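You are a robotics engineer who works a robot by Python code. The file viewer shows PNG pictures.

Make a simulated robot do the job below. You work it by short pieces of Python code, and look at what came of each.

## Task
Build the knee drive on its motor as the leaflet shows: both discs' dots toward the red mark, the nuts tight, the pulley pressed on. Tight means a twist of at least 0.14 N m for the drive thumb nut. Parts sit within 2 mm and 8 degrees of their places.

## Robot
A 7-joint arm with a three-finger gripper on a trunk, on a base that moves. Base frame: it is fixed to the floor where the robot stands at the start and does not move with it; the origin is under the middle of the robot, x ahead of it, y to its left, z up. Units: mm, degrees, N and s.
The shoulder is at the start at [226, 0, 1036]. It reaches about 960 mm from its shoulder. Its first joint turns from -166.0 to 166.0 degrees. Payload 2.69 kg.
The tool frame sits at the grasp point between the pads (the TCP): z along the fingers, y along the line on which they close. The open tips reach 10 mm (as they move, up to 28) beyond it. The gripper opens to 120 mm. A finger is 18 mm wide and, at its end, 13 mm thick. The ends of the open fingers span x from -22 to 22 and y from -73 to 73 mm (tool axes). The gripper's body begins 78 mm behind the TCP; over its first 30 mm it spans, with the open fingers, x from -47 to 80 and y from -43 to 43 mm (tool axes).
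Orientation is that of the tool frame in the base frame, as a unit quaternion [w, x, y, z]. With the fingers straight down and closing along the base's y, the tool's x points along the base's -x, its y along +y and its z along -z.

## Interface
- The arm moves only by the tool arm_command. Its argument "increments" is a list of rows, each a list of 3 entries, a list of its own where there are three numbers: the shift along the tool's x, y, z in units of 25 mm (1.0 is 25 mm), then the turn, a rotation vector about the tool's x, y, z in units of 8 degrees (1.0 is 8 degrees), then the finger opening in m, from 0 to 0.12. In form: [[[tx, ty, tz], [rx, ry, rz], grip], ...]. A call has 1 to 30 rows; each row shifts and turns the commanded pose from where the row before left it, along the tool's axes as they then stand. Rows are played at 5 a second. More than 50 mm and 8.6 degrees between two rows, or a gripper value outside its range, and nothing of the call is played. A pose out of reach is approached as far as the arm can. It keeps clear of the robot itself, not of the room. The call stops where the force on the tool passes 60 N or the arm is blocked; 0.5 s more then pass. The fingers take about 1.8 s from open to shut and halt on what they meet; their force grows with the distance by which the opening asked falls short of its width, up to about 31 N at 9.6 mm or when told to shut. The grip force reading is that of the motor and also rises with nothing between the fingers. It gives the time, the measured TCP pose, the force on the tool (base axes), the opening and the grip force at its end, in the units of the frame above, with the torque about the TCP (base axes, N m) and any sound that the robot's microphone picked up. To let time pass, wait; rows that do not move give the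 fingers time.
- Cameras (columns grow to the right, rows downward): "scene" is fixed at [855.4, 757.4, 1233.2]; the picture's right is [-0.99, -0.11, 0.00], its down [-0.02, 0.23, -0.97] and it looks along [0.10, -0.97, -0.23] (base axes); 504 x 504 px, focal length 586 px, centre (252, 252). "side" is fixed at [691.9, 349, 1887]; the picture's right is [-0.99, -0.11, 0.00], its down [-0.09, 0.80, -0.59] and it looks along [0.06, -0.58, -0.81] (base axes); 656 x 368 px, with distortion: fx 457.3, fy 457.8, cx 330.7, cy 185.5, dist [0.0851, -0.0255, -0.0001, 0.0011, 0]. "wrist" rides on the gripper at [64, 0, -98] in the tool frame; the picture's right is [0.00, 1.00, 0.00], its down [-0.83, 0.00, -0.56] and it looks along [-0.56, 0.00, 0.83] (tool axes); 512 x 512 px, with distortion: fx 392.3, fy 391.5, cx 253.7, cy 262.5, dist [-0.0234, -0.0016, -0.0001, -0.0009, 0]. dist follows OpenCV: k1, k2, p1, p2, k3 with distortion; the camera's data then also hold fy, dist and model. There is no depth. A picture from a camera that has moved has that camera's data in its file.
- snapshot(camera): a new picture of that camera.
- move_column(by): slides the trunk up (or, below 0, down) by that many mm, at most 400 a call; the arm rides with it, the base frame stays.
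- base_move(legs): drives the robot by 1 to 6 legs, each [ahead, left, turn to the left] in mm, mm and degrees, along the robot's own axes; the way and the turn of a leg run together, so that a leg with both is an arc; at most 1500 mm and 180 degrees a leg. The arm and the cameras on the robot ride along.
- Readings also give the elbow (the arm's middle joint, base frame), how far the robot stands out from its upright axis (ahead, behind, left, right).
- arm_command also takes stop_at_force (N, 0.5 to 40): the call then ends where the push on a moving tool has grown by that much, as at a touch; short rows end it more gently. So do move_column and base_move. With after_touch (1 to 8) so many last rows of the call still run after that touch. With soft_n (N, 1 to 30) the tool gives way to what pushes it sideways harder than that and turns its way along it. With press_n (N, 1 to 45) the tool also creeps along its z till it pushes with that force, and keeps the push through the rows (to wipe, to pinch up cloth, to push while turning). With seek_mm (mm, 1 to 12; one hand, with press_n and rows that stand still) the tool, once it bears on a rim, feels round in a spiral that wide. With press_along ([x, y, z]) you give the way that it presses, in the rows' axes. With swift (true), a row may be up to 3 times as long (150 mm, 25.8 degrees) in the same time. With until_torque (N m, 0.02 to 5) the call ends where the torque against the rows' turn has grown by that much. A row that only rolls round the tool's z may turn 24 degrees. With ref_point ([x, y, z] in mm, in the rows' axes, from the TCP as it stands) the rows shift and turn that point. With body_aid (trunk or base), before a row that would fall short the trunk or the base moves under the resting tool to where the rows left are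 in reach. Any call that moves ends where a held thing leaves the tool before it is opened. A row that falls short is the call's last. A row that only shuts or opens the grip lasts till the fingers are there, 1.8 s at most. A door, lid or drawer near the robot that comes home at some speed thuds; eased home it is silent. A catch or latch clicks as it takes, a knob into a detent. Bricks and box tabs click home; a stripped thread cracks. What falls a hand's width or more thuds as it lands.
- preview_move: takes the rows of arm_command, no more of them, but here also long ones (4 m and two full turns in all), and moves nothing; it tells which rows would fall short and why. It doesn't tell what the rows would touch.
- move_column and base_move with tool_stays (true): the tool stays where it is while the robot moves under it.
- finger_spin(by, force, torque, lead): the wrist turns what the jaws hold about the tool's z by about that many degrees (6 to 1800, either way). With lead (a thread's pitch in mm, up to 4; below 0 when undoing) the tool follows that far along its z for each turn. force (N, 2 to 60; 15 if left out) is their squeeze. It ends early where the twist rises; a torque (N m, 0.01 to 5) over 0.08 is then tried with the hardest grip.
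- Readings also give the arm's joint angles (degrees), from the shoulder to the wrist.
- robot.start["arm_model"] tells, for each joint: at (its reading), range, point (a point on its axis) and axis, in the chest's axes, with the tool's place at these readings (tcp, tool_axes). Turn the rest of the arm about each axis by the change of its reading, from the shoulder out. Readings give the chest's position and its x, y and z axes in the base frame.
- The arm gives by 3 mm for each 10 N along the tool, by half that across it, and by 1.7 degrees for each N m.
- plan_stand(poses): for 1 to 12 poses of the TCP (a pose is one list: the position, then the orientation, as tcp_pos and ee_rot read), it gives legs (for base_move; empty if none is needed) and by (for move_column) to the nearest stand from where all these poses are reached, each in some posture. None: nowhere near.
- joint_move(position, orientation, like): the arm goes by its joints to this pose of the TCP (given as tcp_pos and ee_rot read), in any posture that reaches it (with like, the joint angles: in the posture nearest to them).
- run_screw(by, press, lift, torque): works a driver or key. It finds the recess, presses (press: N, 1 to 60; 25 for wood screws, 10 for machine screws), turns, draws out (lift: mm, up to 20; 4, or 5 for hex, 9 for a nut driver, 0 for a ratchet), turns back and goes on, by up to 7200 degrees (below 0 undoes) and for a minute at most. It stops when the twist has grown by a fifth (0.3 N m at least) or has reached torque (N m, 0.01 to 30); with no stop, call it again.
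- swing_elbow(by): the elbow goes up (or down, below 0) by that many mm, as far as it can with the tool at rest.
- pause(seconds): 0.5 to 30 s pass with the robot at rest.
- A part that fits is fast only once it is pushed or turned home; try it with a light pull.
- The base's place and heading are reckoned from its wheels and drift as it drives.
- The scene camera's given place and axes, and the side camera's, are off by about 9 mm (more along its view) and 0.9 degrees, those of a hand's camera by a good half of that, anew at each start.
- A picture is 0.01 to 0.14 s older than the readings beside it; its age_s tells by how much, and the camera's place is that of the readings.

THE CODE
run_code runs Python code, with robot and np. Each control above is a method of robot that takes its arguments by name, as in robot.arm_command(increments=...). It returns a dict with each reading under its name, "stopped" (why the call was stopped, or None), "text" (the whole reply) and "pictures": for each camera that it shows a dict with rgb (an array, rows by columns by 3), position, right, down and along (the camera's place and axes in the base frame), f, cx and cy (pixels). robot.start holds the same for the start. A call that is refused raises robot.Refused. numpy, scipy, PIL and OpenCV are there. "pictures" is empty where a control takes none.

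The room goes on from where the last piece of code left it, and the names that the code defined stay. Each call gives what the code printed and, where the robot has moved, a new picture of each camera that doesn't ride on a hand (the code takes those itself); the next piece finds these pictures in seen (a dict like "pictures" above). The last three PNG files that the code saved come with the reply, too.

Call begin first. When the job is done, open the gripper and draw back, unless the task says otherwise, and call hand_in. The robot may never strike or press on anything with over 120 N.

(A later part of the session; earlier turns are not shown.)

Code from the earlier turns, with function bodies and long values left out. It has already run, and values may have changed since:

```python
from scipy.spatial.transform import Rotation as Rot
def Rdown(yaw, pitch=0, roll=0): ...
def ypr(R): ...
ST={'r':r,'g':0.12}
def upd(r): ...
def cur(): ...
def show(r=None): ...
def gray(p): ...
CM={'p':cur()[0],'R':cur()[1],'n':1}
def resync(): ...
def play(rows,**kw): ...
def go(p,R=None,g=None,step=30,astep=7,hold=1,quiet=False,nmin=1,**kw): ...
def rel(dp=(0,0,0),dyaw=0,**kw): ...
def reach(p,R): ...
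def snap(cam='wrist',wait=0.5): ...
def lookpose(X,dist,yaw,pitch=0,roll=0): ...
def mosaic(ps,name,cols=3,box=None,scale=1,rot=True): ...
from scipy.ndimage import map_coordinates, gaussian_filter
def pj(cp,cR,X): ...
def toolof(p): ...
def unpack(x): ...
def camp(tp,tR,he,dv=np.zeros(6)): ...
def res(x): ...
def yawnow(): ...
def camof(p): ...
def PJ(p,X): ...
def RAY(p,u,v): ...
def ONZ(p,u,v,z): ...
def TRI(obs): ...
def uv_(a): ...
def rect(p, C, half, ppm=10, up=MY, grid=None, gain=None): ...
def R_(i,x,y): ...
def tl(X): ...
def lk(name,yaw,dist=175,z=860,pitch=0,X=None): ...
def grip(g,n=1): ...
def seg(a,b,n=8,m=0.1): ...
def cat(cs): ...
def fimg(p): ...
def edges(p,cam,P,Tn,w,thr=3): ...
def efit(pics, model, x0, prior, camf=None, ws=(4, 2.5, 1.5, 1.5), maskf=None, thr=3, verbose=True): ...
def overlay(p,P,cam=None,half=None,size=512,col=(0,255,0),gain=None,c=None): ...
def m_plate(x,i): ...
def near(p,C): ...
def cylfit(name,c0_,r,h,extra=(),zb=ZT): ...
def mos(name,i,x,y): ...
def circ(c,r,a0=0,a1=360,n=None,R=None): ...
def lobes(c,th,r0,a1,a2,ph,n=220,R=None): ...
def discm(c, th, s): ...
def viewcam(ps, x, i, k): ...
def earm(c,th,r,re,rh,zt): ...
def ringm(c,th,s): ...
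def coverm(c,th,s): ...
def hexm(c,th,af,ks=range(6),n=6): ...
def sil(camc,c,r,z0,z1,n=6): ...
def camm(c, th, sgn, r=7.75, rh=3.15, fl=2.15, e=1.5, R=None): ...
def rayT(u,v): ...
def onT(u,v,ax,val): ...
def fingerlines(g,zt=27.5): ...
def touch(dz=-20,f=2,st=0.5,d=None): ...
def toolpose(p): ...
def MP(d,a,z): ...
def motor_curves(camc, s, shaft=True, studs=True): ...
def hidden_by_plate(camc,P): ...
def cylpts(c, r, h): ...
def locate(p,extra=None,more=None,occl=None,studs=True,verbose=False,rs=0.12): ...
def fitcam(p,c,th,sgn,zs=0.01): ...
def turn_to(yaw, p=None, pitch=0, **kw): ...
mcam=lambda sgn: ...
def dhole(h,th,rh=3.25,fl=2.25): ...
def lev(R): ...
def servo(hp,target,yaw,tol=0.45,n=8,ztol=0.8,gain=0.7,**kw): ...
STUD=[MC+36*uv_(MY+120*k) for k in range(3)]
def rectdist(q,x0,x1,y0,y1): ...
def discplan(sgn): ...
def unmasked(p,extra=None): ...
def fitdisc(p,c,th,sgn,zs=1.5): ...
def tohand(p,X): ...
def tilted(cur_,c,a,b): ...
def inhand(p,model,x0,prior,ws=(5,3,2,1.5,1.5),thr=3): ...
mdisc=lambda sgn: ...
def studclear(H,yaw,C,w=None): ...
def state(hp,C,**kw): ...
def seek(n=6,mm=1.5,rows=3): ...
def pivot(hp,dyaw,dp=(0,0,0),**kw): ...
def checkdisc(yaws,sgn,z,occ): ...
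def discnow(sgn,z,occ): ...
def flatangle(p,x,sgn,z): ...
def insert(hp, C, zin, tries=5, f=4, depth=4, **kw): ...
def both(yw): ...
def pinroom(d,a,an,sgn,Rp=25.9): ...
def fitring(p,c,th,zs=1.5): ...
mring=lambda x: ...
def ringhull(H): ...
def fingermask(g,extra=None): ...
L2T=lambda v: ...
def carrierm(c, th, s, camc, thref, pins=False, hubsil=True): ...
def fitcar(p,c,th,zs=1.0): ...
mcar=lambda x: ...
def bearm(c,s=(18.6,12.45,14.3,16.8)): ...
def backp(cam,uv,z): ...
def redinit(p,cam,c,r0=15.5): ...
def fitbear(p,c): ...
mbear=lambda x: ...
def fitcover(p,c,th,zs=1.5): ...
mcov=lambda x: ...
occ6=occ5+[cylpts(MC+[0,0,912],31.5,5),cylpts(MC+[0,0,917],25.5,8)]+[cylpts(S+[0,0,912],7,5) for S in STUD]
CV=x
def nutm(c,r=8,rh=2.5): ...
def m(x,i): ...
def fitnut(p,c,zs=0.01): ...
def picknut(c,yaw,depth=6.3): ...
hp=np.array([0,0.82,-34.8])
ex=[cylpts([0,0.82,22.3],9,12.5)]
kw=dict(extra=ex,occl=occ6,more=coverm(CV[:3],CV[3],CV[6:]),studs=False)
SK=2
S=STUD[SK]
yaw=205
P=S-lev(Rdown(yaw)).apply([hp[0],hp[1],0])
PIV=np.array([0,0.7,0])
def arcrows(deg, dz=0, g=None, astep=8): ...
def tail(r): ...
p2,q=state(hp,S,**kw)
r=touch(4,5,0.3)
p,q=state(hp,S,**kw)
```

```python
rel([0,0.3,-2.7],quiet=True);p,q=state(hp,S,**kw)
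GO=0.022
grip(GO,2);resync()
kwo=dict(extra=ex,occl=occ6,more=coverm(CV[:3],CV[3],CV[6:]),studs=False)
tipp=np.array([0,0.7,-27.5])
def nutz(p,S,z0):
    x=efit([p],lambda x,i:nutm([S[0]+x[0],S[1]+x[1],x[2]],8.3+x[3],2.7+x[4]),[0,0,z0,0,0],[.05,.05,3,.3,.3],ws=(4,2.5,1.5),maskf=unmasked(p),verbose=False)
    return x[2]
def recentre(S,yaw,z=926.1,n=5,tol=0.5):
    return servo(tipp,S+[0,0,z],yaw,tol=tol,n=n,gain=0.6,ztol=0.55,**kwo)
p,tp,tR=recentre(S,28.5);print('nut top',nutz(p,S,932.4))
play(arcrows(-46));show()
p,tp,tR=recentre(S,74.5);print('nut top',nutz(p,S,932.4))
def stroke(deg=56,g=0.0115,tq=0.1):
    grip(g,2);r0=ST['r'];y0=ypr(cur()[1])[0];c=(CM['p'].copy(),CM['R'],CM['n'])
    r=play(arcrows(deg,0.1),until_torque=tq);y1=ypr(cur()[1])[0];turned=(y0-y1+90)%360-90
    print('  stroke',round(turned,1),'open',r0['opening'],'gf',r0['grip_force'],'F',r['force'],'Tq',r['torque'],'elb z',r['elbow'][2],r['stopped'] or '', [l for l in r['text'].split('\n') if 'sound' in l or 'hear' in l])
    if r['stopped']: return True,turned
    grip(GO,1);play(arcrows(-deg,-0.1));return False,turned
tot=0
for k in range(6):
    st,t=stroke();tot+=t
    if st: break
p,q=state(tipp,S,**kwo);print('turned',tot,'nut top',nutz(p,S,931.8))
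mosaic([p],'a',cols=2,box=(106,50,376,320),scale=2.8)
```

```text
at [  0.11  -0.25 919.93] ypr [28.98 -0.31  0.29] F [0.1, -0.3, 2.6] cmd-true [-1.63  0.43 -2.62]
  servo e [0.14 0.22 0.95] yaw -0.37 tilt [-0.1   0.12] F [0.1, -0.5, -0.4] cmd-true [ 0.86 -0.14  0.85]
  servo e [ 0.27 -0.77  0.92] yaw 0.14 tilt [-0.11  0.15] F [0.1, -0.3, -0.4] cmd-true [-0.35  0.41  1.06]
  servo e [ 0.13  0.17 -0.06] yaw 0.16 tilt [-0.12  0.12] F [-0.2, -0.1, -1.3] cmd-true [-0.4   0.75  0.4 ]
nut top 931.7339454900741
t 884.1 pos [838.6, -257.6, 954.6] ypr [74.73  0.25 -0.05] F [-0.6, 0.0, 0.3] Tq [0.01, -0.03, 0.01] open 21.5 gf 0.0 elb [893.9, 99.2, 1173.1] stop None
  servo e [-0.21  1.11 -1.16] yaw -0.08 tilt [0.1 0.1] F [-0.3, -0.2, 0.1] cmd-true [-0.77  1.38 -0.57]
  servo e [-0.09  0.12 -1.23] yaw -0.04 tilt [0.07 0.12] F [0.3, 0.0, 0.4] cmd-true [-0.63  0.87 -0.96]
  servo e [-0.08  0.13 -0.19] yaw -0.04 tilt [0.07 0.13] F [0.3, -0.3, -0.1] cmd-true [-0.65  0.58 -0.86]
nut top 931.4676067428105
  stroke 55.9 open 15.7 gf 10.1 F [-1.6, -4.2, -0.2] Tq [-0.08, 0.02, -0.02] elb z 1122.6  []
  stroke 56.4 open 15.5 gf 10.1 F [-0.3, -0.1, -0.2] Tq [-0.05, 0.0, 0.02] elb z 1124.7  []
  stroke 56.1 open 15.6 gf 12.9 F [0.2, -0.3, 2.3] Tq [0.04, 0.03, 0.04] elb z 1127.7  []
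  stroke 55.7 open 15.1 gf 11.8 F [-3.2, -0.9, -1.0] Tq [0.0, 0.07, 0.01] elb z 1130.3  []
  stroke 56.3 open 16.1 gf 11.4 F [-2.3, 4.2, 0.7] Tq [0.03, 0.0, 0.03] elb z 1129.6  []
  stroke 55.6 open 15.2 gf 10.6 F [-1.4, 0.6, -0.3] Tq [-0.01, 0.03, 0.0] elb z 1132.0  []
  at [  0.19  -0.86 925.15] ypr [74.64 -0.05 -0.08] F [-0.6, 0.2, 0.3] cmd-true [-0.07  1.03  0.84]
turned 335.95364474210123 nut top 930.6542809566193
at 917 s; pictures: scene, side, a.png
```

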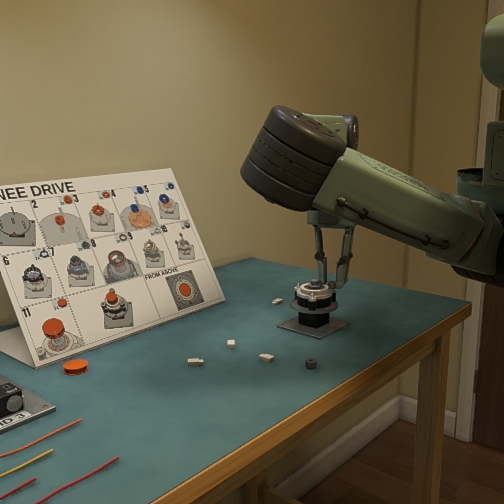

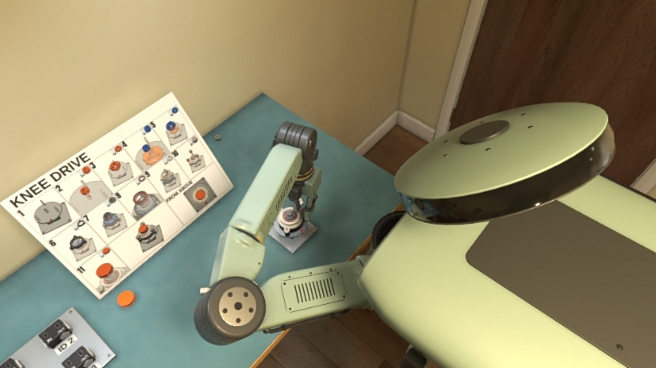

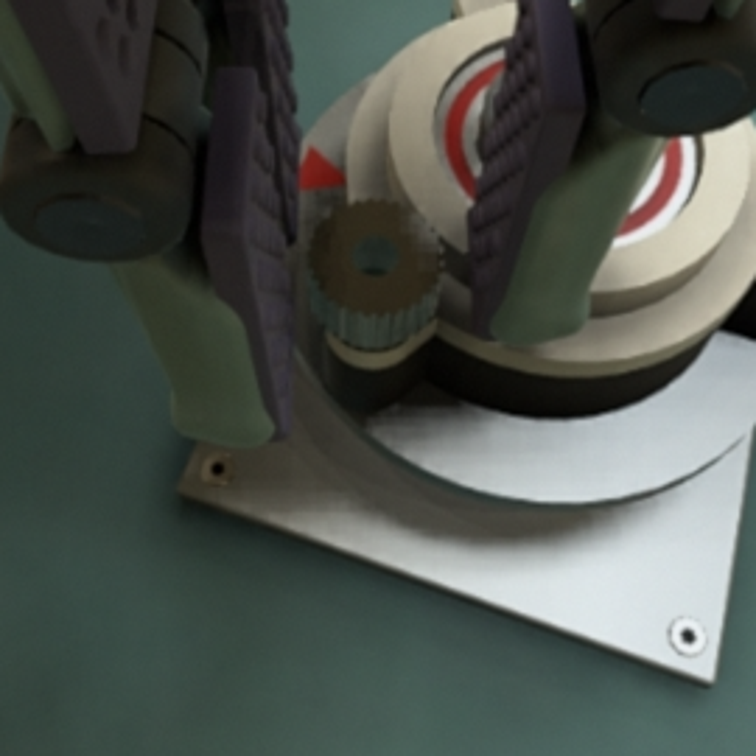

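```python
def rundown(S,yaw,nmax,z0,every=5):
    tot=0;st=False
    for k in range(nmax):
        if k%every==0:
            p,tp,tR=recentre(S,yaw,z=925.9,n=4,tol=0.6);z0=nutz(p,S,z0);print('turned',round(tot),'nut top',round(z0,2))
        st,t=stroke();tot+=t
        if st: break
    return st,tot
st,tot=rundown(S,74.5,20,930.6)
p,q=state(tipp,S,**kwo);print(st,'turned',tot,'nut top',nutz(p,S,929));show()
mosaic([p],'a',cols=2,box=(106,50,376,320),scale=2.8)
```

```text
servo e [-0.13  0.84  0.76] yaw -0.1 tilt [-0.07 -0.07] F [0.1, -0.5, 0.1] cmd-true [-0.01  1.    0.85]
  servo e [-0.14  0.85 -0.28] yaw -0.1 tilt [-0.05 -0.1 ] F [-0.3, -0.7, -0.2] cmd-true [-0.04  1.56  0.38]
  servo e [-0.   -0.16 -0.25] yaw -0.09 tilt [-0.06 -0.1 ] F [-0.6, 0.0, -0.2] cmd-true [0.13 1.05 0.14]
turned 0 nut top 930.73
  stroke 56.2 open 15.9 gf 11.1 F [-1.8, 0.2, 0.8] Tq [0.04, 0.04, 0.01] elb z 1128.6  []
  stroke 56.0 open 15.4 gf 11.2 F [-1.1, 0.3, 1.1] Tq [0.03, -0.04, -0.01] elb z 1122.6  []
  stroke 56.3 open 16.0 gf 11.5 F [-0.2, -0.3, -0.7] Tq [0.05, 0.0, -0.05] elb z 1123.5  []
  stroke 55.9 open 15.7 gf 11.5 F [-3.5, -2.6, -0.8] Tq [-0.09, 0.13, 0.0] elb z 1123.0  []
!! resync [-2.48 -0.56  4.33]
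  stroke 56.2 open 16.0 gf 10.8 F [-1.4, 1.8, 0.9] Tq [0.0, 0.01, 0.01] elb z 1123.3  []
  servo e [-0.14  0.61  0.5 ] yaw -0.36 tilt [-0.17  0.03] F [-0.1, -0.1, -0.1] cmd-true [-0.67  0.55  1.7 ]
  servo e [ 0.04 -0.41  0.48] yaw 0.17 tilt [-0.17  0.07] F [-0.6, 0.7, 0.3] cmd-true [-0.54 -0.15  1.62]
turned 281 nut top 930.01
  stroke 55.9 open 15.1 gf 10.8 F [-3.8, -1.2, -0.5] Tq [-0.01, 0.09, 0.03] elb z 1123.8  []
  stroke 56.0 open 15.9 gf 10.6 F [-0.8, -2.7, 0.5] Tq [-0.06, 0.01, -0.02] elb z 1122.3  []
  stroke 56.2 open 15.3 gf 10.6 F [-1.7, -1.7, -0.2] Tq [-0.08, -0.01, 0.04] elb z 1121.9  []
  stroke 55.9 open 12.1 gf 0.4 F [-0.6, -0.6, 4.3] Tq [-0.03, -0.01, 0.01] elb z 1125.8  []
!! resync [-0.51  0.37  5.3 ]
!! resync [ 2.65  0.72 -5.4 ]
  stroke 56.1 open 11.9 gf 0.1 F [-1.0, 1.3, 6.5] Tq [-0.01, 0.06, 0.0] elb z 1123.7  []
!! resync [-0.65 -0.92  6.9 ]
!! resync [-1.35 -0.08 -6.  ]
  servo e [-1.32 -1.06 -1.23] yaw 0.37 tilt [0.13 0.15] F [-0.9, 0.5, 0.4] cmd-true [-1.12 -0.39  0.87]
  servo e [-0.43  0.06  0.74] yaw -0.16 tilt [0.15 0.16] F [-1.0, 0.3, 0.6] cmd-true [-0.92  0.2   1.02]
  servo e [-0.42  0.04 -0.26] yaw -0.12 tilt [0.15 0.12] F [0.5, 0.3, -1.2] cmd-true [-0.96  0.41  0.09]
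turned 561 nut top 929.45
  stroke 56.0 open 16.3 gf 11.0 F [2.0, 4.2, 0.5] Tq [0.1, -0.04, 0.04] elb z 1126.2  []
  stroke 56.5 open 16.0 gf 13.6 F [-4.7, 3.4, -0.3] Tq [0.13, 0.11, 0.04] elb z 1124.5  []
  stroke 55.9 open 15.9 gf 11.4 F [-1.6, 0.6, -0.1] Tq [-0.03, -0.04, 0.02] elb z 1125.7  []
  stroke 56.1 open 15.5 gf 11.3 F [2.0, -3.0, 6.4] Tq [-0.01, -0.14, 0.05] elb z 1125.1  []
  stroke 56.0 open 16.2 gf 12.4 F [-2.3, 3.9, -0.6] Tq [0.03, 0.04, 0.06] elb z 1123.3  []
  servo e [-0.9   1.06 -0.66] yaw 0.04 tilt [ 0.16 -0.15] F [-0.6, 0.7, 0.6] cmd-true [-0.96  0.58 -0.53]
  servo e [0.06 1.22 0.36] yaw 0.08 tilt [ 0.14 -0.11] F [0.3, -0.3, 0.4] cmd-true [-0.5   1.23 -0.1 ]
  servo e [0.17 0.23 0.36] yaw 0.06 tilt [ 0.14 -0.11] F [0.0, -0.1, -0.7] cmd-true [-0.06  0.85 -0.03]
turned 841 nut top 929.01
  stroke 56.0 open 15.9 gf 11.7 F [2.7, 0.4, 0.1] Tq [-0.04, -0.06, 0.01] elb z 1124.2  []
  stroke 56.2 open 16.1 gf 10.9 F [1.8, -3.2, 0.0] Tq [-0.08, -0.03, 0.05] elb z 1123.6  []
  stroke 55.4 open 10.5 gf 0.1 F [-1.4, -2.0, 6.4] Tq [-0.02, -0.01, 0.02] elb z 1123.3  []
  stroke 56.0 open 11.2 gf 0.3 F [0.0, 0.4, 6.3] Tq [-0.01, 0.02, 0.04] elb z 1125.8  []
  stroke 55.8 open 15.7 gf 11.9 F [0.8, -3.6, 0.3] Tq [-0.09, -0.04, 0.09] elb z 1126.2  []
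  at [  0.12  -0.82 925.25] ypr [74.57  0.13 -0.33] F [0.5, -0.4, -0.9] cmd-true [-0.76  1.43  1.02]
False turned 1120.4791252238867 nut top 928.6218107438259
t 1043.2 pos [838.7, -256.7, 953.9] ypr [74.47  0.2  -0.3 ] F [0.5, -0.4, -0.9] Tq [0.01, 0.01, 0.02] open 22.0 gf 0.0 elb [894.1, 98.6, 1170.8] stop None
at 1043 s; pictures: scene, side, a.png
```

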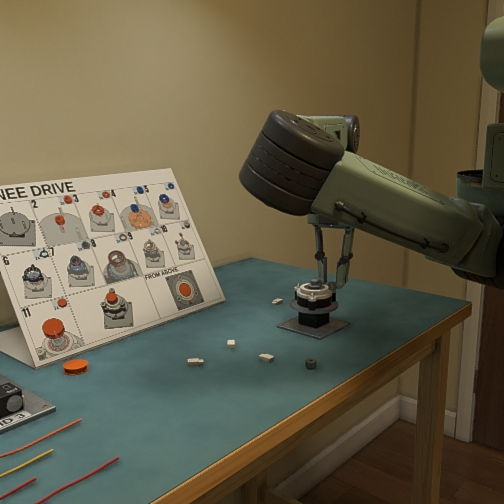

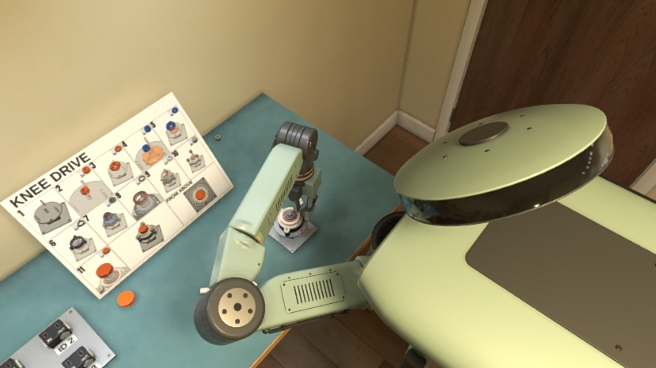

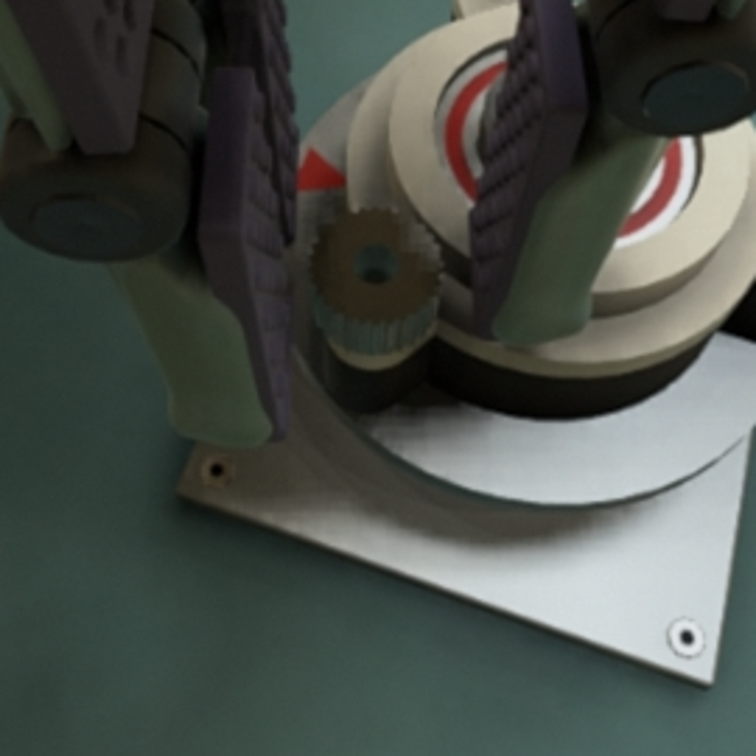

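```python
def meantq(n=6):
    T_=[];F_=[]
    for k in range(n):
        r=upd(robot.pause(seconds=0.5));T_.append(r['torque']);F_.append(r['force'])
    return np.mean(T_,0),np.mean(F_,0)
def sounds(r): return [l for l in r['text'].split('\n') if 'sound' in l or 'hear' in l or 'crack' in l or 'click' in l]
p,tp,tR=recentre(S,74.5,z=925.7,n=6,tol=0.5)
print('free',meantq())
grip(0.005,3);show();print('gripped',meantq())
y0=ypr(cur()[1])[0]
r=play(arcrows(30,0,astep=1.0),until_torque=0.12);show();print(sounds(r))
print('turned',y0-ypr(cur()[1])[0],meantq())
```

```text
servo e [-0.07  0.84  0.43] yaw -0.04 tilt [ 0.13 -0.33] F [-0.2, -0.1, -0.4] cmd-true [-0.71  1.46  1.  ]
  servo e [ 0.2  -0.14 -0.59] yaw -0.05 tilt [-0.04  0.11] F [0.4, -0.8, 0.5] cmd-true [-0.39  0.9   0.17]
  servo e [ 0.22 -0.09  0.38] yaw -0.04 tilt [-0.04  0.12] F [-0.7, -0.2, -0.6] cmd-true [-0.22  0.86  0.59]
free (array([ 0.01,  0.01, -0.01]), array([ 0.18,  0.02, -0.02]))
t 1049.8 pos [839.3, -256.2, 952.7] ypr [74.56 -0.09  0.07] F [1.4, -1.3, 0.2] Tq [0.0, 0.08, -0.03] open 15.0 gf 29.6 elb [893.6, 100.3, 1167.5] stop None
gripped (array([-0.01, -0.02,  0.01]), array([1.  , 0.17, 3.  ]))
t 1053.6 pos [839.2, -255.8, 953.9] ypr [74.47 -0.    0.  ] F [0.8, -1.5, 1.3] Tq [0.0, -0.04, 0.0] open 4.5 gf 0.6 elb [892.6, 101.6, 1169.5] stop stopped in row 2: the held thing left the tool; the commanded pose is now the measured one
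[]
turned 0.0911924283918637 (array([-0.  ,  0.  ,  0.01]), array([0.02, 0.23, 1.35]))
at 1057 s; pictures: scene, side
```

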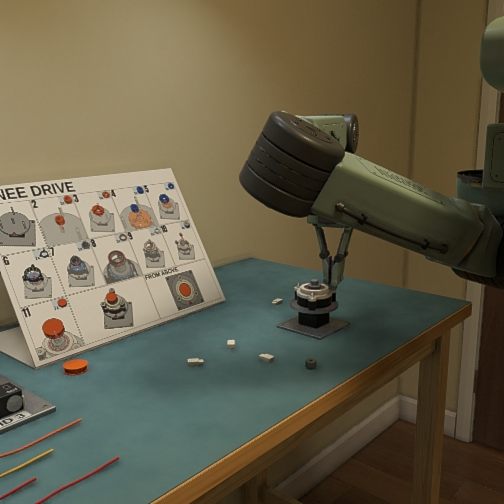

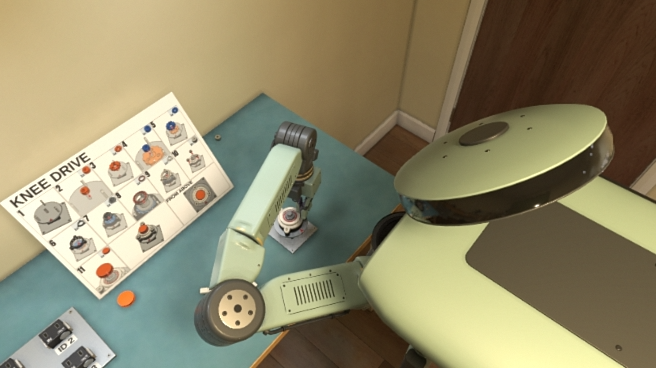

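```python
p0_=snap()
rel([0,0,5],quiet=True);grip(GO,2);resync()
p,q=state(tipp,S,**kwo);print('nut top',nutz(p,S,928.7))
def bossclear(S,yaw,sx,w):
    q=Rot.from_euler('z',-yaw,degrees=True).apply(np.array([CV[0],CV[1],0])-S)+[sx,0,0]
    return min(rectdist(q,-22,22,w,w+13),rectdist(q,-9,9,-w-13,-w))-25.05
for sx in (5,6,7):
    print(sx,[(y,round(bossclear(S,y,sx,8.2),1),round(bossclear(S,y,sx,10.5),1)) for y in range(36,72,4)])
mosaic([p0_,p],'a',cols=2,box=(106,50,376,320),scale=2.8)
```

```text
at [ -0.29   0.6  931.47] ypr [74.28 -0.02  0.05] F [0.5, 0.0, -0.1] cmd-true [0.12 0.49 0.43]
nut top 928.6132013980281
5 [(36, np.float64(-1.5), np.float64(0.0)), (40, np.float64(-0.3), np.float64(1.4)), (44, np.float64(1.0), np.float64(2.7)), (48, np.float64(2.2), np.float64(3.9)), (52, np.float64(2.9), np.float64(2.9)), (56, np.float64(1.7), np.float64(1.7)), (60, np.float64(0.3), np.float64(0.3)), (64, np.float64(-1.1), np.float64(-1.2)), (68, np.float64(-2.6), np.float64(-2.8))]
6 [(36, np.float64(-0.7), np.float64(0.7)), (40, np.float64(0.4), np.float64(2.0)), (44, np.float64(1.6), np.float64(3.4)), (48, np.float64(2.8), np.float64(4.7)), (52, np.float64(3.9), np.float64(3.9)), (56, np.float64(2.7), np.float64(2.7)), (60, np.float64(1.3), np.float64(1.3)), (64, np.float64(-0.1), np.float64(-0.2)), (68, np.float64(-1.6), np.float64(-1.8))]
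7 [(36, np.float64(0.1), np.float64(1.5)), (40, np.float64(1.2), np.float64(2.7)), (44, np.float64(2.3), np.float64(4.0)), (48, np.float64(3.5), np.float64(5.3)), (52, np.float64(4.6), np.float64(4.9)), (56, np.float64(3.7), np.float64(3.7)), (60, np.float64(2.3), np.float64(2.3)), (64, np.float64(0.9), np.float64(0.8)), (68, np.float64(-0.6), np.float64(-0.8))]
at 1059 s; pictures: scene, side, a.png
```

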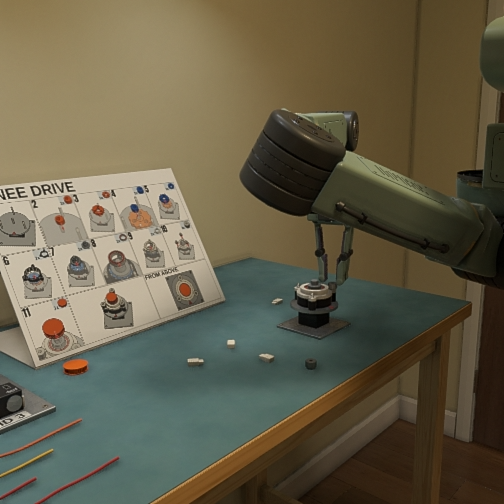

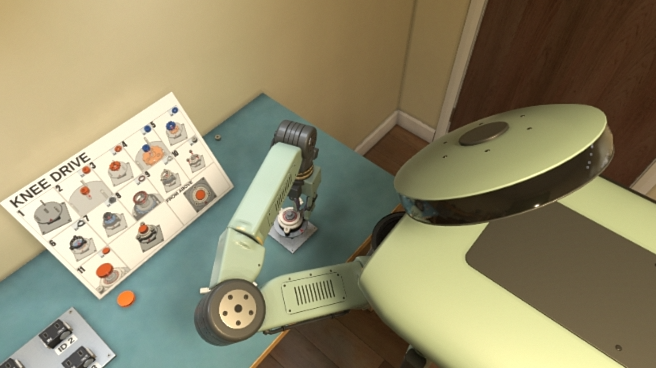

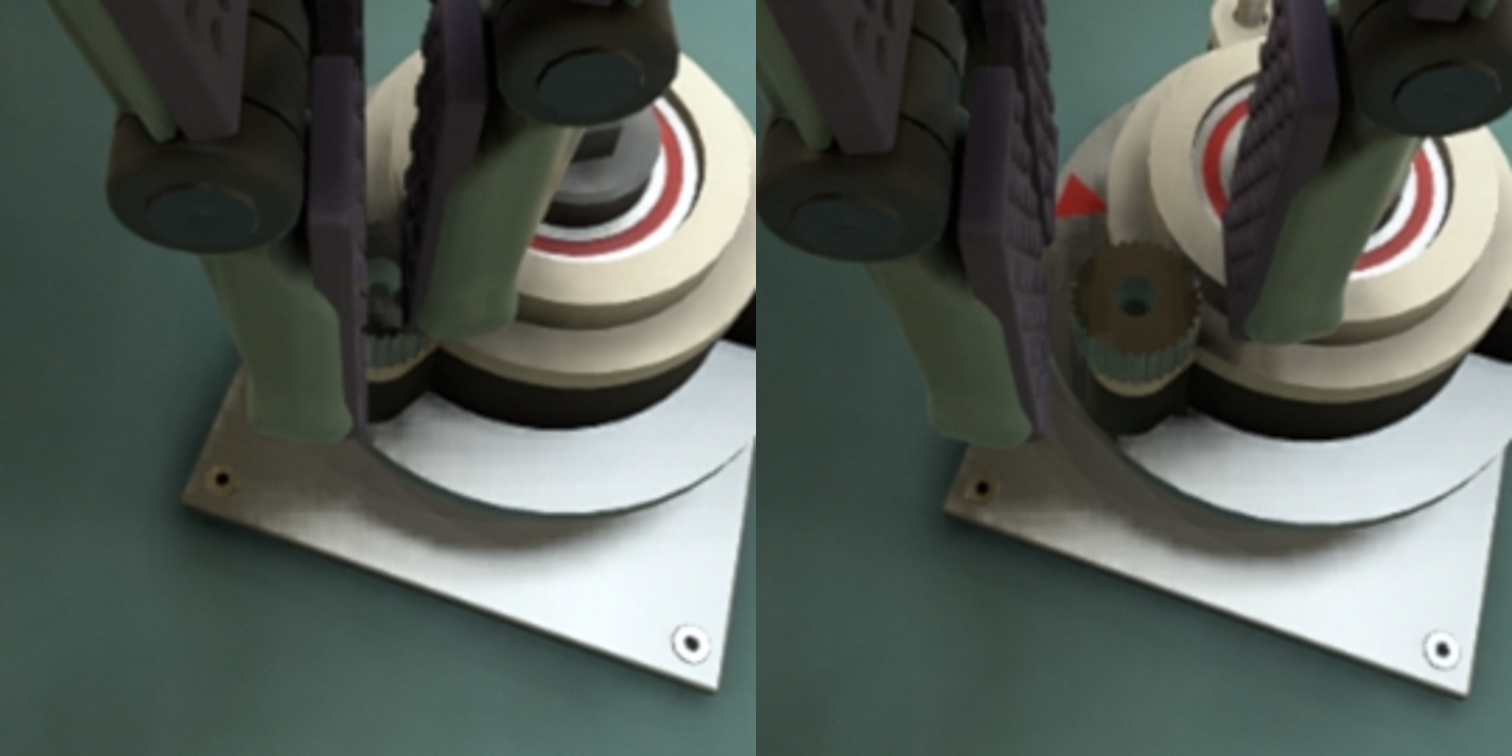

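```python
def deepgrip(S,yaw,sx):
    global PIV
    hp_=np.array([sx,0.1,-27.5]);ex_=[cylpts([-sx,0,18],9,12.5)]
    k2=dict(extra=ex_,occl=occ6,more=coverm(CV[:3],CV[3],CV[6:]),studs=False)
    PIV=np.array([-sx,0.1,0])
    tpz=CM['p'][2]
    if tpz<956: rel([0,0,957-tpz],quiet=True)
    P=S-lev(Rdown(yaw)).apply([sx,0.1,0]);go([P[0],P[1],CM['p'][2]],Rdown(yaw),g=GO,quiet=True)
    servo(hp_,S+[0,0,927],yaw,tol=0.55,n=6,gain=0.6,ztol=1.0,**k2)
    r=touch(-7.5,3,0.5)
    if r['stopped']: print('!! touched on the way down');show()
    p,q=state(hp_,S,**k2)
    return p,q,hp_,k2
def nuttq(n=6):
    T_,F_=meantq(n);rv=CM['R'].apply(PIV)/1000;return T_[2]-(rv[0]*F_[1]-rv[1]*F_[0]),F_
p,q,hpd,kd=deepgrip(S,59,6.3)
print('free',nuttq())
mosaic([p],'a',cols=2,box=(106,50,376,320),scale=2.8)
```

```text
servo e [-1.21  0.46 -4.22] yaw 0.25 tilt [-0.27 -0.05] F [0.4, -0.1, 0.5] cmd-true [-0.34  0.15  0.65]
  servo e [-0.09 -0.35 -0.31] yaw 0.18 tilt [-0.27  0.02] F [-0.1, -0.3, 0.1] cmd-true [-0.43 -0.1   0.42]
  at [ -1.19  -0.12 919.16] ypr [58.78 -0.19 -0.02] F [0.1, 0.6, -0.3] cmd-true [0.65 0.74 0.96]
free (np.float64(0.0005595737836142276), array([ 0.47,  0.1 , -0.07]))
at 1069 s; pictures: scene, side, a.png
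```

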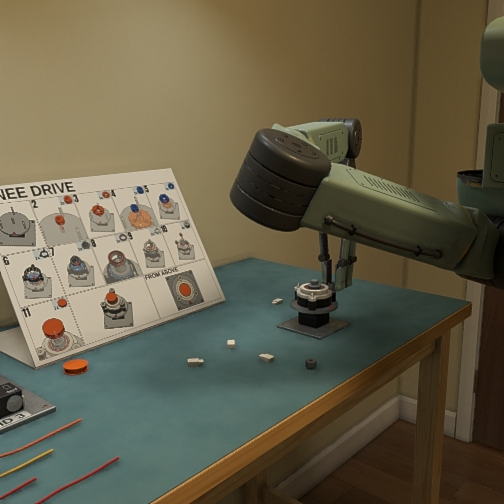

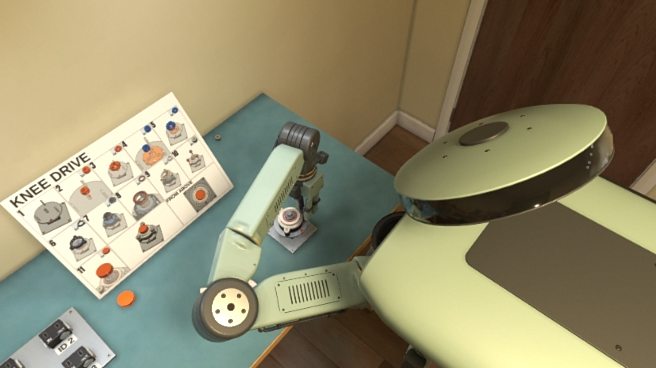

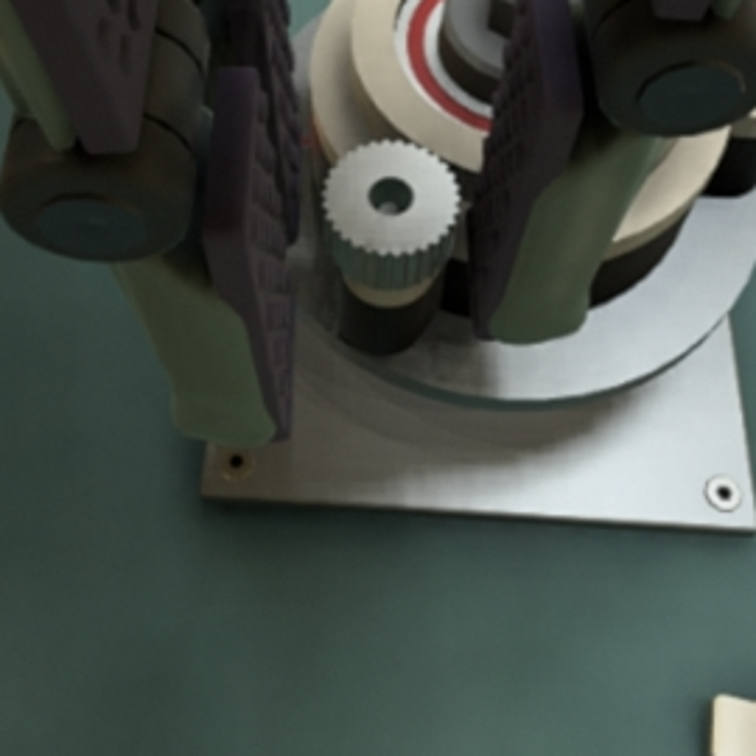

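```python
rel([0.8,0.1,0],quiet=True);p,q=state(hpd,S,**kd)
grip(0.006,3);show();print('gripped',nuttq())
def knurl(p,S,z=928.65):
    a=np.radians(np.arange(0,360,0.5));g=gray(p);v=0
    for r_ in (7.9,8.2,8.5):
        P=S+[0,0,z]+r_*np.stack([np.cos(a),np.sin(a),0*a],1);uv=PJ(p,P);v=v+map_coordinates(g,[uv[:,1],uv[:,0]],order=1)
    f=np.fft.rfft(v-v.mean());return f
y0=ypr(cur()[1])[0]
for k in range(8):
    r=play(arcrows(2,0,astep=1.0));t,F=nuttq(4)
    print('turned',round(y0-ypr(cur()[1])[0],1),'torque',round(t,3),'F',F,'open',r['opening'],sounds(r),r['stopped'])
    if t>0.19 or r['stopped']: break
p=snap()
mosaic([p],'a',cols=2,box=(106,50,376,320),scale=2.8)
```

```text
at [ -0.16  -0.   919.2 ] ypr [58.81 -0.25 -0.  ] F [0.2, -0.2, -0.3] cmd-true [0.3  0.5  0.95]
t 1070.7 pos [835.3, -262.4, 947.8] ypr [58.98  0.16  0.04] F [-0.1, -0.5, 0.9] Tq [-0.01, -0.03, -0.02] open 17.1 gf 31.0 elb [907.7, 89.5, 1152.9] stop None
gripped (np.float64(0.003529579122384552), array([ 0.1 , -0.42,  0.03]))
turned 2.0 torque 0.013 F [ 2.47 -2.9   0.2 ] open 17.1 [] None
turned 4.1 torque 0.026 F [ 0.12 -3.08 -0.05] open 17.1 [] None
turned 5.8 torque 0.014 F [-0.9   0.42  0.07] open 17.1 [] None
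turned 7.9 torque 0.033 F [-0.47  0.6   0.3 ] open 17.1 [] None
turned 9.9 torque 0.012 F [-0.4   0.83  0.22] open 17.1 [] None
turned 11.9 torque 0.011 F [-0.45  1.1  -0.25] open 17.1 [] None
turned 14.1 torque 0.022 F [-0.4   0.75  0.2 ] open 17.1 [] None
turned 16.1 torque 0.013 F [-0.33  0.17 -0.23] open 17.1 [] None
at 1096 s; pictures: scene, side, a.png
```

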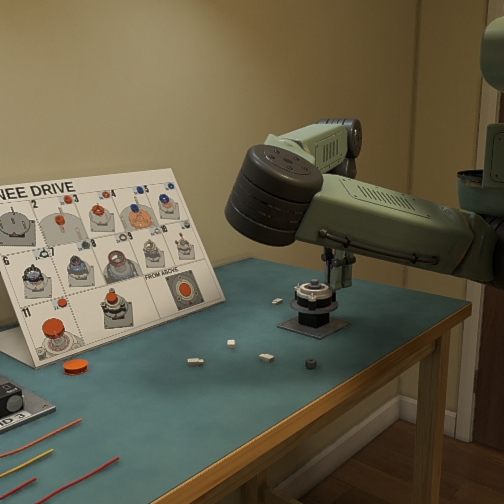

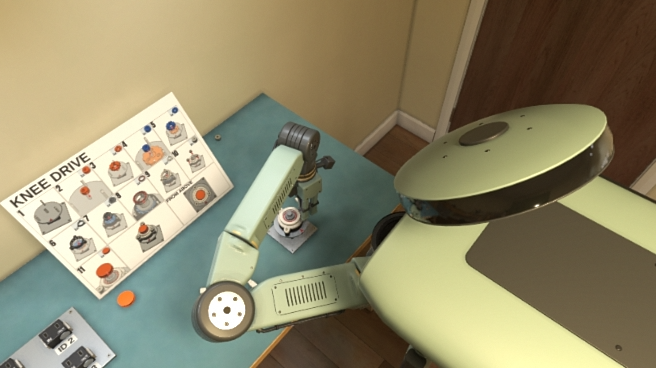

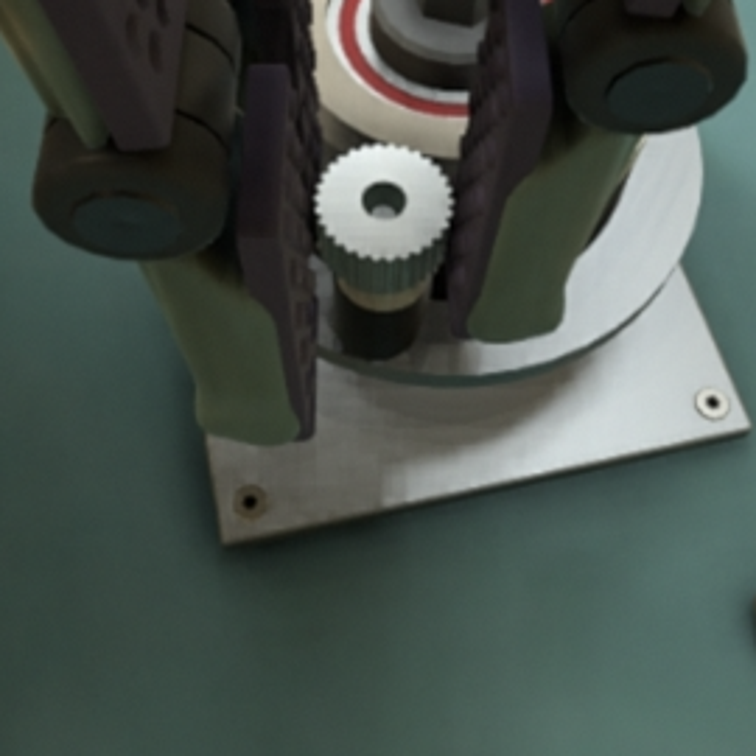

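```python
def deepstrokes(S,yaw,sx,hp_,k2,n,deg=17,back=True):
    tot=0
    for k in range(n):
        if back or k:
            grip(GO,1);y=ypr(CM['R'])[0];play(arcrows(-((yaw-y+180)%360-180),0,astep=4)+[[[0,0,0],[0,0,0],GO]])
            if k%2==0:
                p=snap();tp,tR=locate(p,**k2);e=S+[0,0,919.4]-(tp+lev(tR).apply(hp_))
                if np.abs(e).max()>0.7: rel(e*0.6,quiet=True)
        grip(0.008,2);y0=ypr(cur()[1])[0]
        r=play(arcrows(deg,0,astep=2),until_torque=0.08);d=(y0-ypr(cur()[1])[0]+180)%360-180;tot+=d
        t,F=nuttq(2)
        print('  stroke',round(d,1),'total',round(tot),'torque',round(t,3),'F',F,'open',r['opening'],sounds(r),r['stopped'])
        if r['stopped'] or t>0.09: return True
    return False
st=deepstrokes(S,59,6.3,hpd,kd,16)
p,q=state(hpd,S,**kd);print(nutz(p,S,928.4))
mosaic([p],'a',cols=2,box=(106,50,376,320),scale=2.8)
```

```text
stroke 0.9 total 1 torque -0.002 F [ 0.55  0.   -0.4 ] open 16.3 [] stopped in row 2: the torque grew by the amount asked; the commanded pose is now the measured one
  at [ -0.     0.26 918.79] ypr [58.06 -0.19  0.13] F [-0.2, -0.2, -0.6] cmd-true [-0.72  0.59  0.49]
929.0302973210062
at 1102 s; pictures: scene, side, a.png
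```

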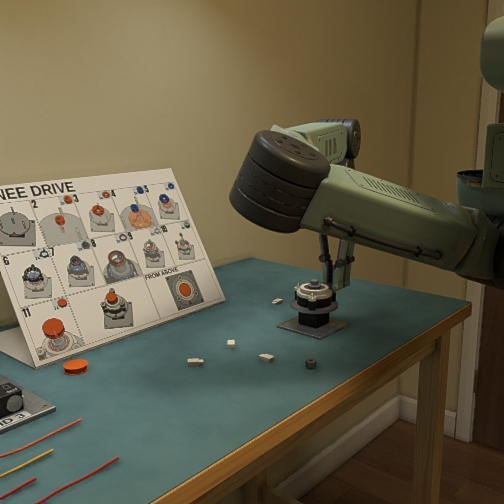

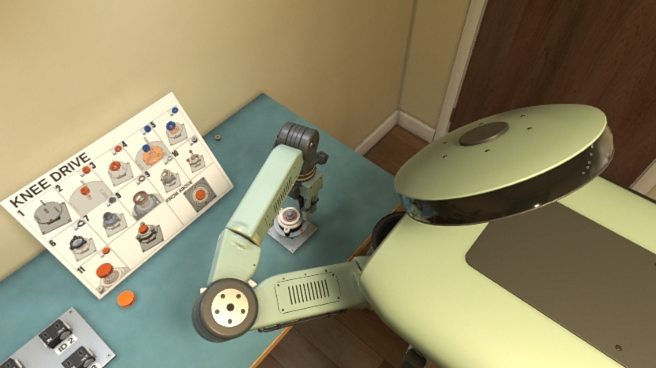

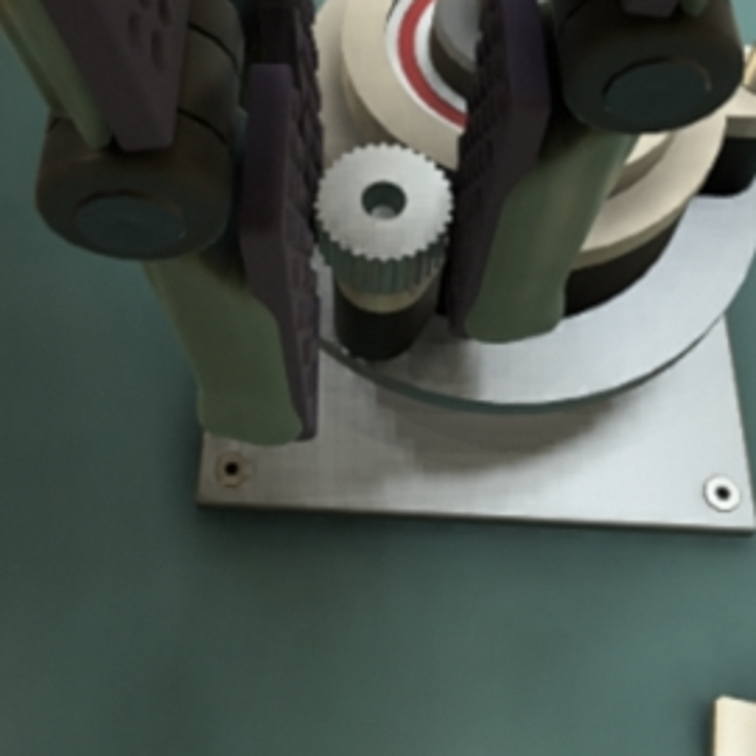

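```python
def deepstrokes(S,yaw,sx,hp_,k2,n,deg=17,back=True,goal=0.19,stp=2.85):
    tot=0
    for k in range(n):
        if back or k:
            grip(GO,1);y=ypr(CM['R'])[0];play(arcrows(-((yaw-y+180)%360-180),0,astep=4)+[[[0,0,0],[0,0,0],GO]])
            p=snap();tp,tR=locate(p,**k2);e=S+[0,0,919.4]-(tp+lev(tR).apply(hp_))
            if np.abs(e).max()>0.7: rel(e*0.6,quiet=True)
        grip(0.006,2);y0=ypr(cur()[1])[0];log=[];d=0;t=0
        while (ypr(cur()[1])[0]-(yaw-deg)+180)%360-180>0.9:
            r=play(arcrows(stp if t<0.07 else 1.0,0,astep=1.5),until_torque=0.25);t,F=nuttq(2)
            if t>0.07: t,F=nuttq(5)
            log.append(round(float(t),2));d=(y0-ypr(cur()[1])[0]+180)%360-180
            if r['stopped'] or sounds(r) or t>goal or len(log)>22: break
        tot+=d;print('  stroke',round(d,1),'total',round(tot),log,'F',F,'open',r['opening'],sounds(r),r['stopped'])
        if r['stopped'] or sounds(r) or t>goal: return True
    return False
st=deepstrokes(S,59,6.3,hpd,kd,10,back=False)
p,q=state(hpd,S,**kd);print(nutz(p,S,928.4))
```

```text
stroke 17.2 total 17 [0.04, 0.02, 0.03, 0.07, 0.03, 0.05] F [ 0.35 -3.65  0.9 ] open 16.3 [] None
  stroke 17.1 total 34 [0.04, -0.0, -0.0, -0.04, 0.03, 0.05] F [ 2.45 -1.8  -0.4 ] open 16.5 [] None
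  stroke 16.7 total 51 [0.04, 0.02, -0.01, 0.02, 0.04, 0.05] F [2.45 0.75 0.5 ] open 16.4 [] None
  stroke 17.1 total 68 [0.05, 0.05, 0.04, 0.07, 0.02, -0.01] F [ 3.85 -2.9   0.35] open 16.7 [] None
  stroke 16.9 total 85 [0.07, 0.03, 0.05, 0.04, 0.04, 0.05] F [ 3.15 -1.7  -0.35] open 16.8 [] None
  stroke 17.1 total 102 [0.01, 0.07, 0.06, 0.07, 0.06, 0.07] F [-0.2 -3.1  0.3] open 16.5 [] None
  stroke 17.1 total 119 [-0.03, -0.05, -0.02, 0.03, 0.07, 0.04] F [ 3.26 -3.38  0.2 ] open 16.4 [] None
  stroke 17.0 total 136 [0.03, -0.03, -0.05, -0.01, 0.03, 0.04] F [ 3.02 -2.34  0.14] open 16.3 [] None
  stroke 17.0 total 153 [0.05, 0.05, 0.01, -0.08, 0.04, 0.01] F [ 3.48 -3.06  2.98] open 16.5 [] None
  stroke 17.1 total 170 [0.03, -0.01, -0.01, 0.0, -0.02, 0.02] F [ 3.25 -2.9  -0.4 ] open 16.3 [] None
  at [ -1.05  -0.22 918.94] ypr [41.46  0.34 -0.35] F [4.1, -2.2, -0.3] cmd-true [1.27 0.49 0.86]
927.2933824162478
at 1246 s; pictures: scene, side
```

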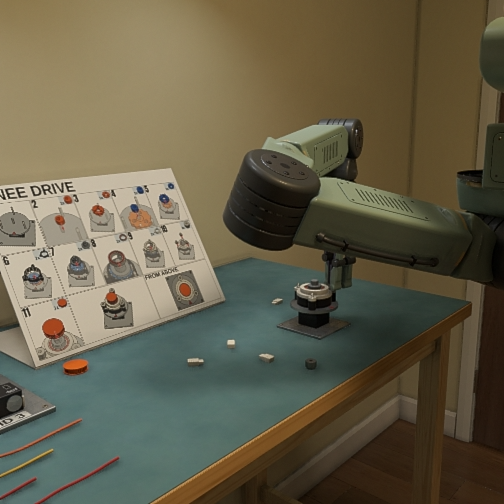

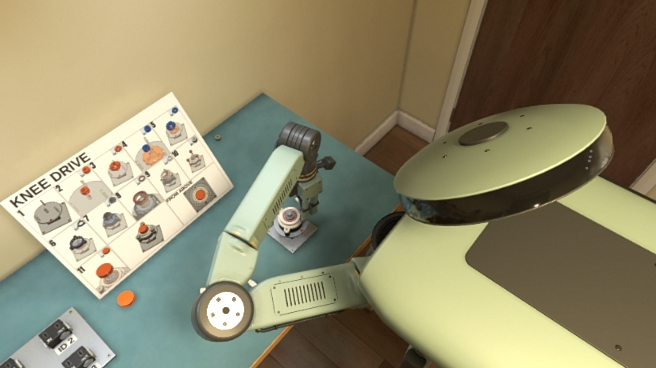

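```python
STD=('clock','tcp_pos','ee_rot','force','torque','opening','grip_force','joint angles','elbow','trunk travel','robot x','stands out','chest','joints allow','stopped in row')
NOTES=[]
def upd(r):
    if 'tcp_pos' in r: ST['r']=r
    for l in r['text'].split('\n'):
        if l.strip() and not l.startswith(STD) and 'mean' not in l: NOTES.append((r.get('clock'),l));print('  NOTE',r.get('clock'),l)
    return r
grip(GO,2);r=touch(30,4,1.2)
def lowview(X,yaw,pitch=36,dist=215):
    P,R=lookpose(X,dist,yaw,pitch);turn_to(yaw,[P[0],P[1],max(P[2]+25,985)],g=0.1)
    t=reach(P,R)
    if 'every row' not in t: print(t);return
    go(P+[0,0,20],R,quiet=True);go(P,R,step=8,stop_at_force=4);p=snap();locate(p,occl=occ6,more=coverm(CV[:3],CV[3],CV[6:]),studs=False)
    go([P[0],P[1],max(P[2]+25,985)],Rdown(yaw),quiet=True);return p
pl=lowview(S+[0,0,920],110,38,205)
def nutrings(p,S):
    a=near(p,S);return np.concatenate([circ(S+[0,0,916.75],6.5,a-70,a+70,n=9)[0],circ(S+[0,0,928.75],8.4,n=16)[0]])
mosaic([overlay(pl,nutrings(pl,S),size=800,half=32,gain=.8)],'a',rot=False)
```

```text
t 1255.4 pos [867.3, -334.9, 984.7] ypr [110.11   0.44   0.17] F [0.2, 0.0, 0.0] Tq [-0.01, -0.01, -0.02] open 99.9 gf 0.0 elb [929.2, 17.3, 1171.7] stop None
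   err [-0.08  0.57 -0.3 ] J [-55.4, 110.7, 70.5, 121.8, 61.8, 94.7, -34.7]
t 1258.5 pos [865.2, -335.1, 945.9] ypr [110.    38.07  -0.  ] F [0.2, 0.0, -0.2] Tq [0.01, 0.0, 0.01] open 99.9 gf 0.0 elb [937.7, -111.5, 1176.3] stop None
   err [-2.18  0.37 -0.35] J [-33.0, 113.5, 95.3, 101.2, 48.9, 114.0, -31.3]
at 1261 s; pictures: scene, side, a.png
```

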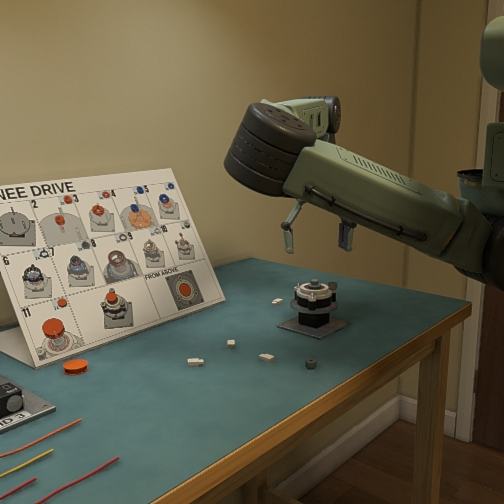

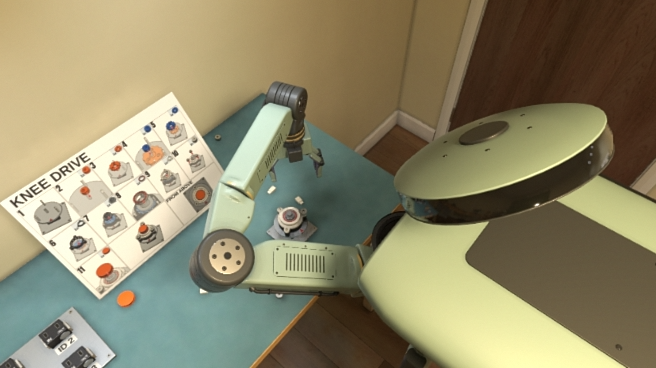

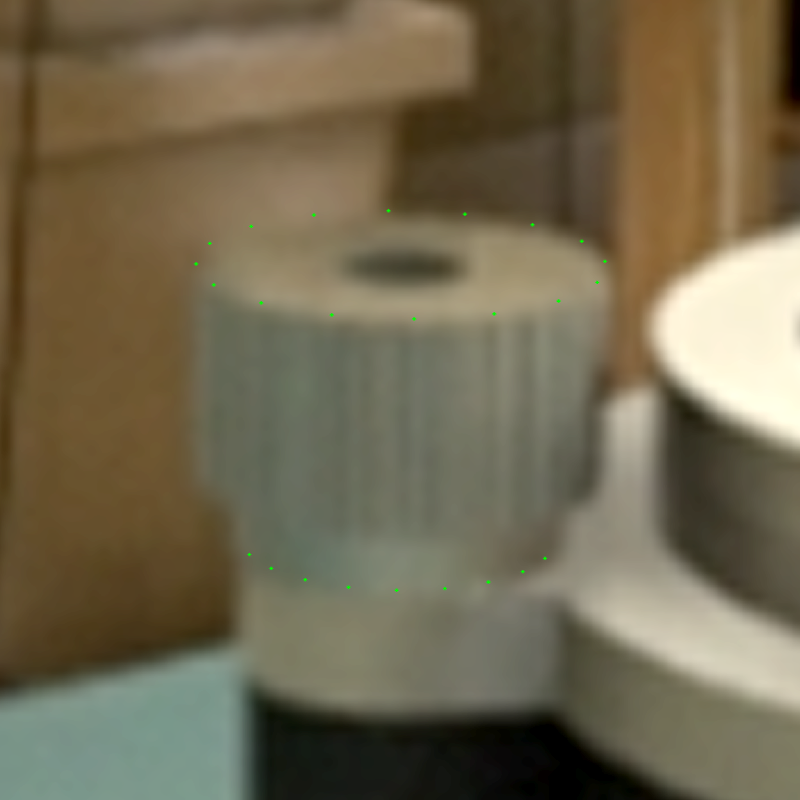

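```python
def nutlow(p,S):
    a=near(p,S)
    def m(x,i): return cat([circ(S+[x[0],x[1],x[2]],x[3],a-70,a+70,n=30),circ(S+[x[0],x[1],x[2]],x[3],a+120,a+240,n=24),circ(S+[x[0],x[1],x[2]],2.6,n=24),circ(S+[0,0,x[4]],6.5,a-70,a+40,n=24)])
    x=efit([p],m,[0,0,928.7,8.4,911.75],[.05,.05,1,.2,1],ws=(2,1.5,1.5),thr=1.5,verbose=False);print('nut top',round(x[2],2),'ear bottom',round(x[4],2),'diff',round(x[2]-x[4],2));return x
nutlow(pl,S)
p,q,hpd,kd=deepgrip(S,59,6.3)
def phase(p):
    f=knurl(p,S);k=20+np.argmax(np.abs(f[20:50]));return k,round(float(-np.degrees(np.angle(f[k]))/k%(360/k)),2),round(float(np.abs(f[k])))
print('open',phase(p))
grip(0.006,2);y0=ypr(cur()[1])[0]
for k in range(6):
    r=play(arcrows(2.85,0,astep=1.5),until_torque=0.25);t,F=nuttq(4);p=snap();locate(p,**kd)
    print(round(y0-ypr(cur()[1])[0],1),phase(p),round(t,3),F)
```

```text
nut top 928.51 ear bottom 911.33 diff 17.19
  servo e [  1.36  -0.4  -29.29] yaw 0.22 tilt [-0.4  -0.33] F [0.4, -0.3, 0.3] cmd-true [ 1.25 -0.44  1.25]
  servo e [-1.09  1.36 -0.96] yaw -0.36 tilt [0.11 0.1 ] F [0.7, 0.4, 0.5] cmd-true [0.12 0.96 0.11]
  servo e [ 0.05 -0.56  0.07] yaw 0.15 tilt [0.06 0.12] F [0.5, 0.9, -0.8] cmd-true [0.13 0.49 0.01]
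  servo e [ 0.03 -0.55  0.04] yaw 0.14 tilt [0.1  0.12] F [0.1, -0.2, -0.4] cmd-true [ 0.12  0.26 -0.13]
  at [  0.05   1.33 919.26] ypr [58.89  0.14  0.15] F [-0.1, 0.5, 0.4] cmd-true [ 0.11 -0.48  0.07]
open (np.int64(30), 4.83, 16763)
2.9 (np.int64(30), 4.67, 17678) 0.009 [-0.28 -0.2   0.25]
5.8 (np.int64(30), 4.87, 19165) -0.05 [ 1.25 -3.12 -0.2 ]
8.6 (np.int64(30), 5.18, 21077) -0.0 [ 1.83 -3.32 -0.03]
11.6 (np.int64(30), 5.29, 21162) 0.027 [ 2.88 -0.27 -0.2 ]
14.3 (np.int64(30), 5.01, 21003) 0.037 [ 5.2 -0.2  0.7]
17.0 (np.int64(30), 4.61, 17947) 0.106 [ 5.55 -2.65 -0.1 ]
at 1292 s; pictures: scene, side
```

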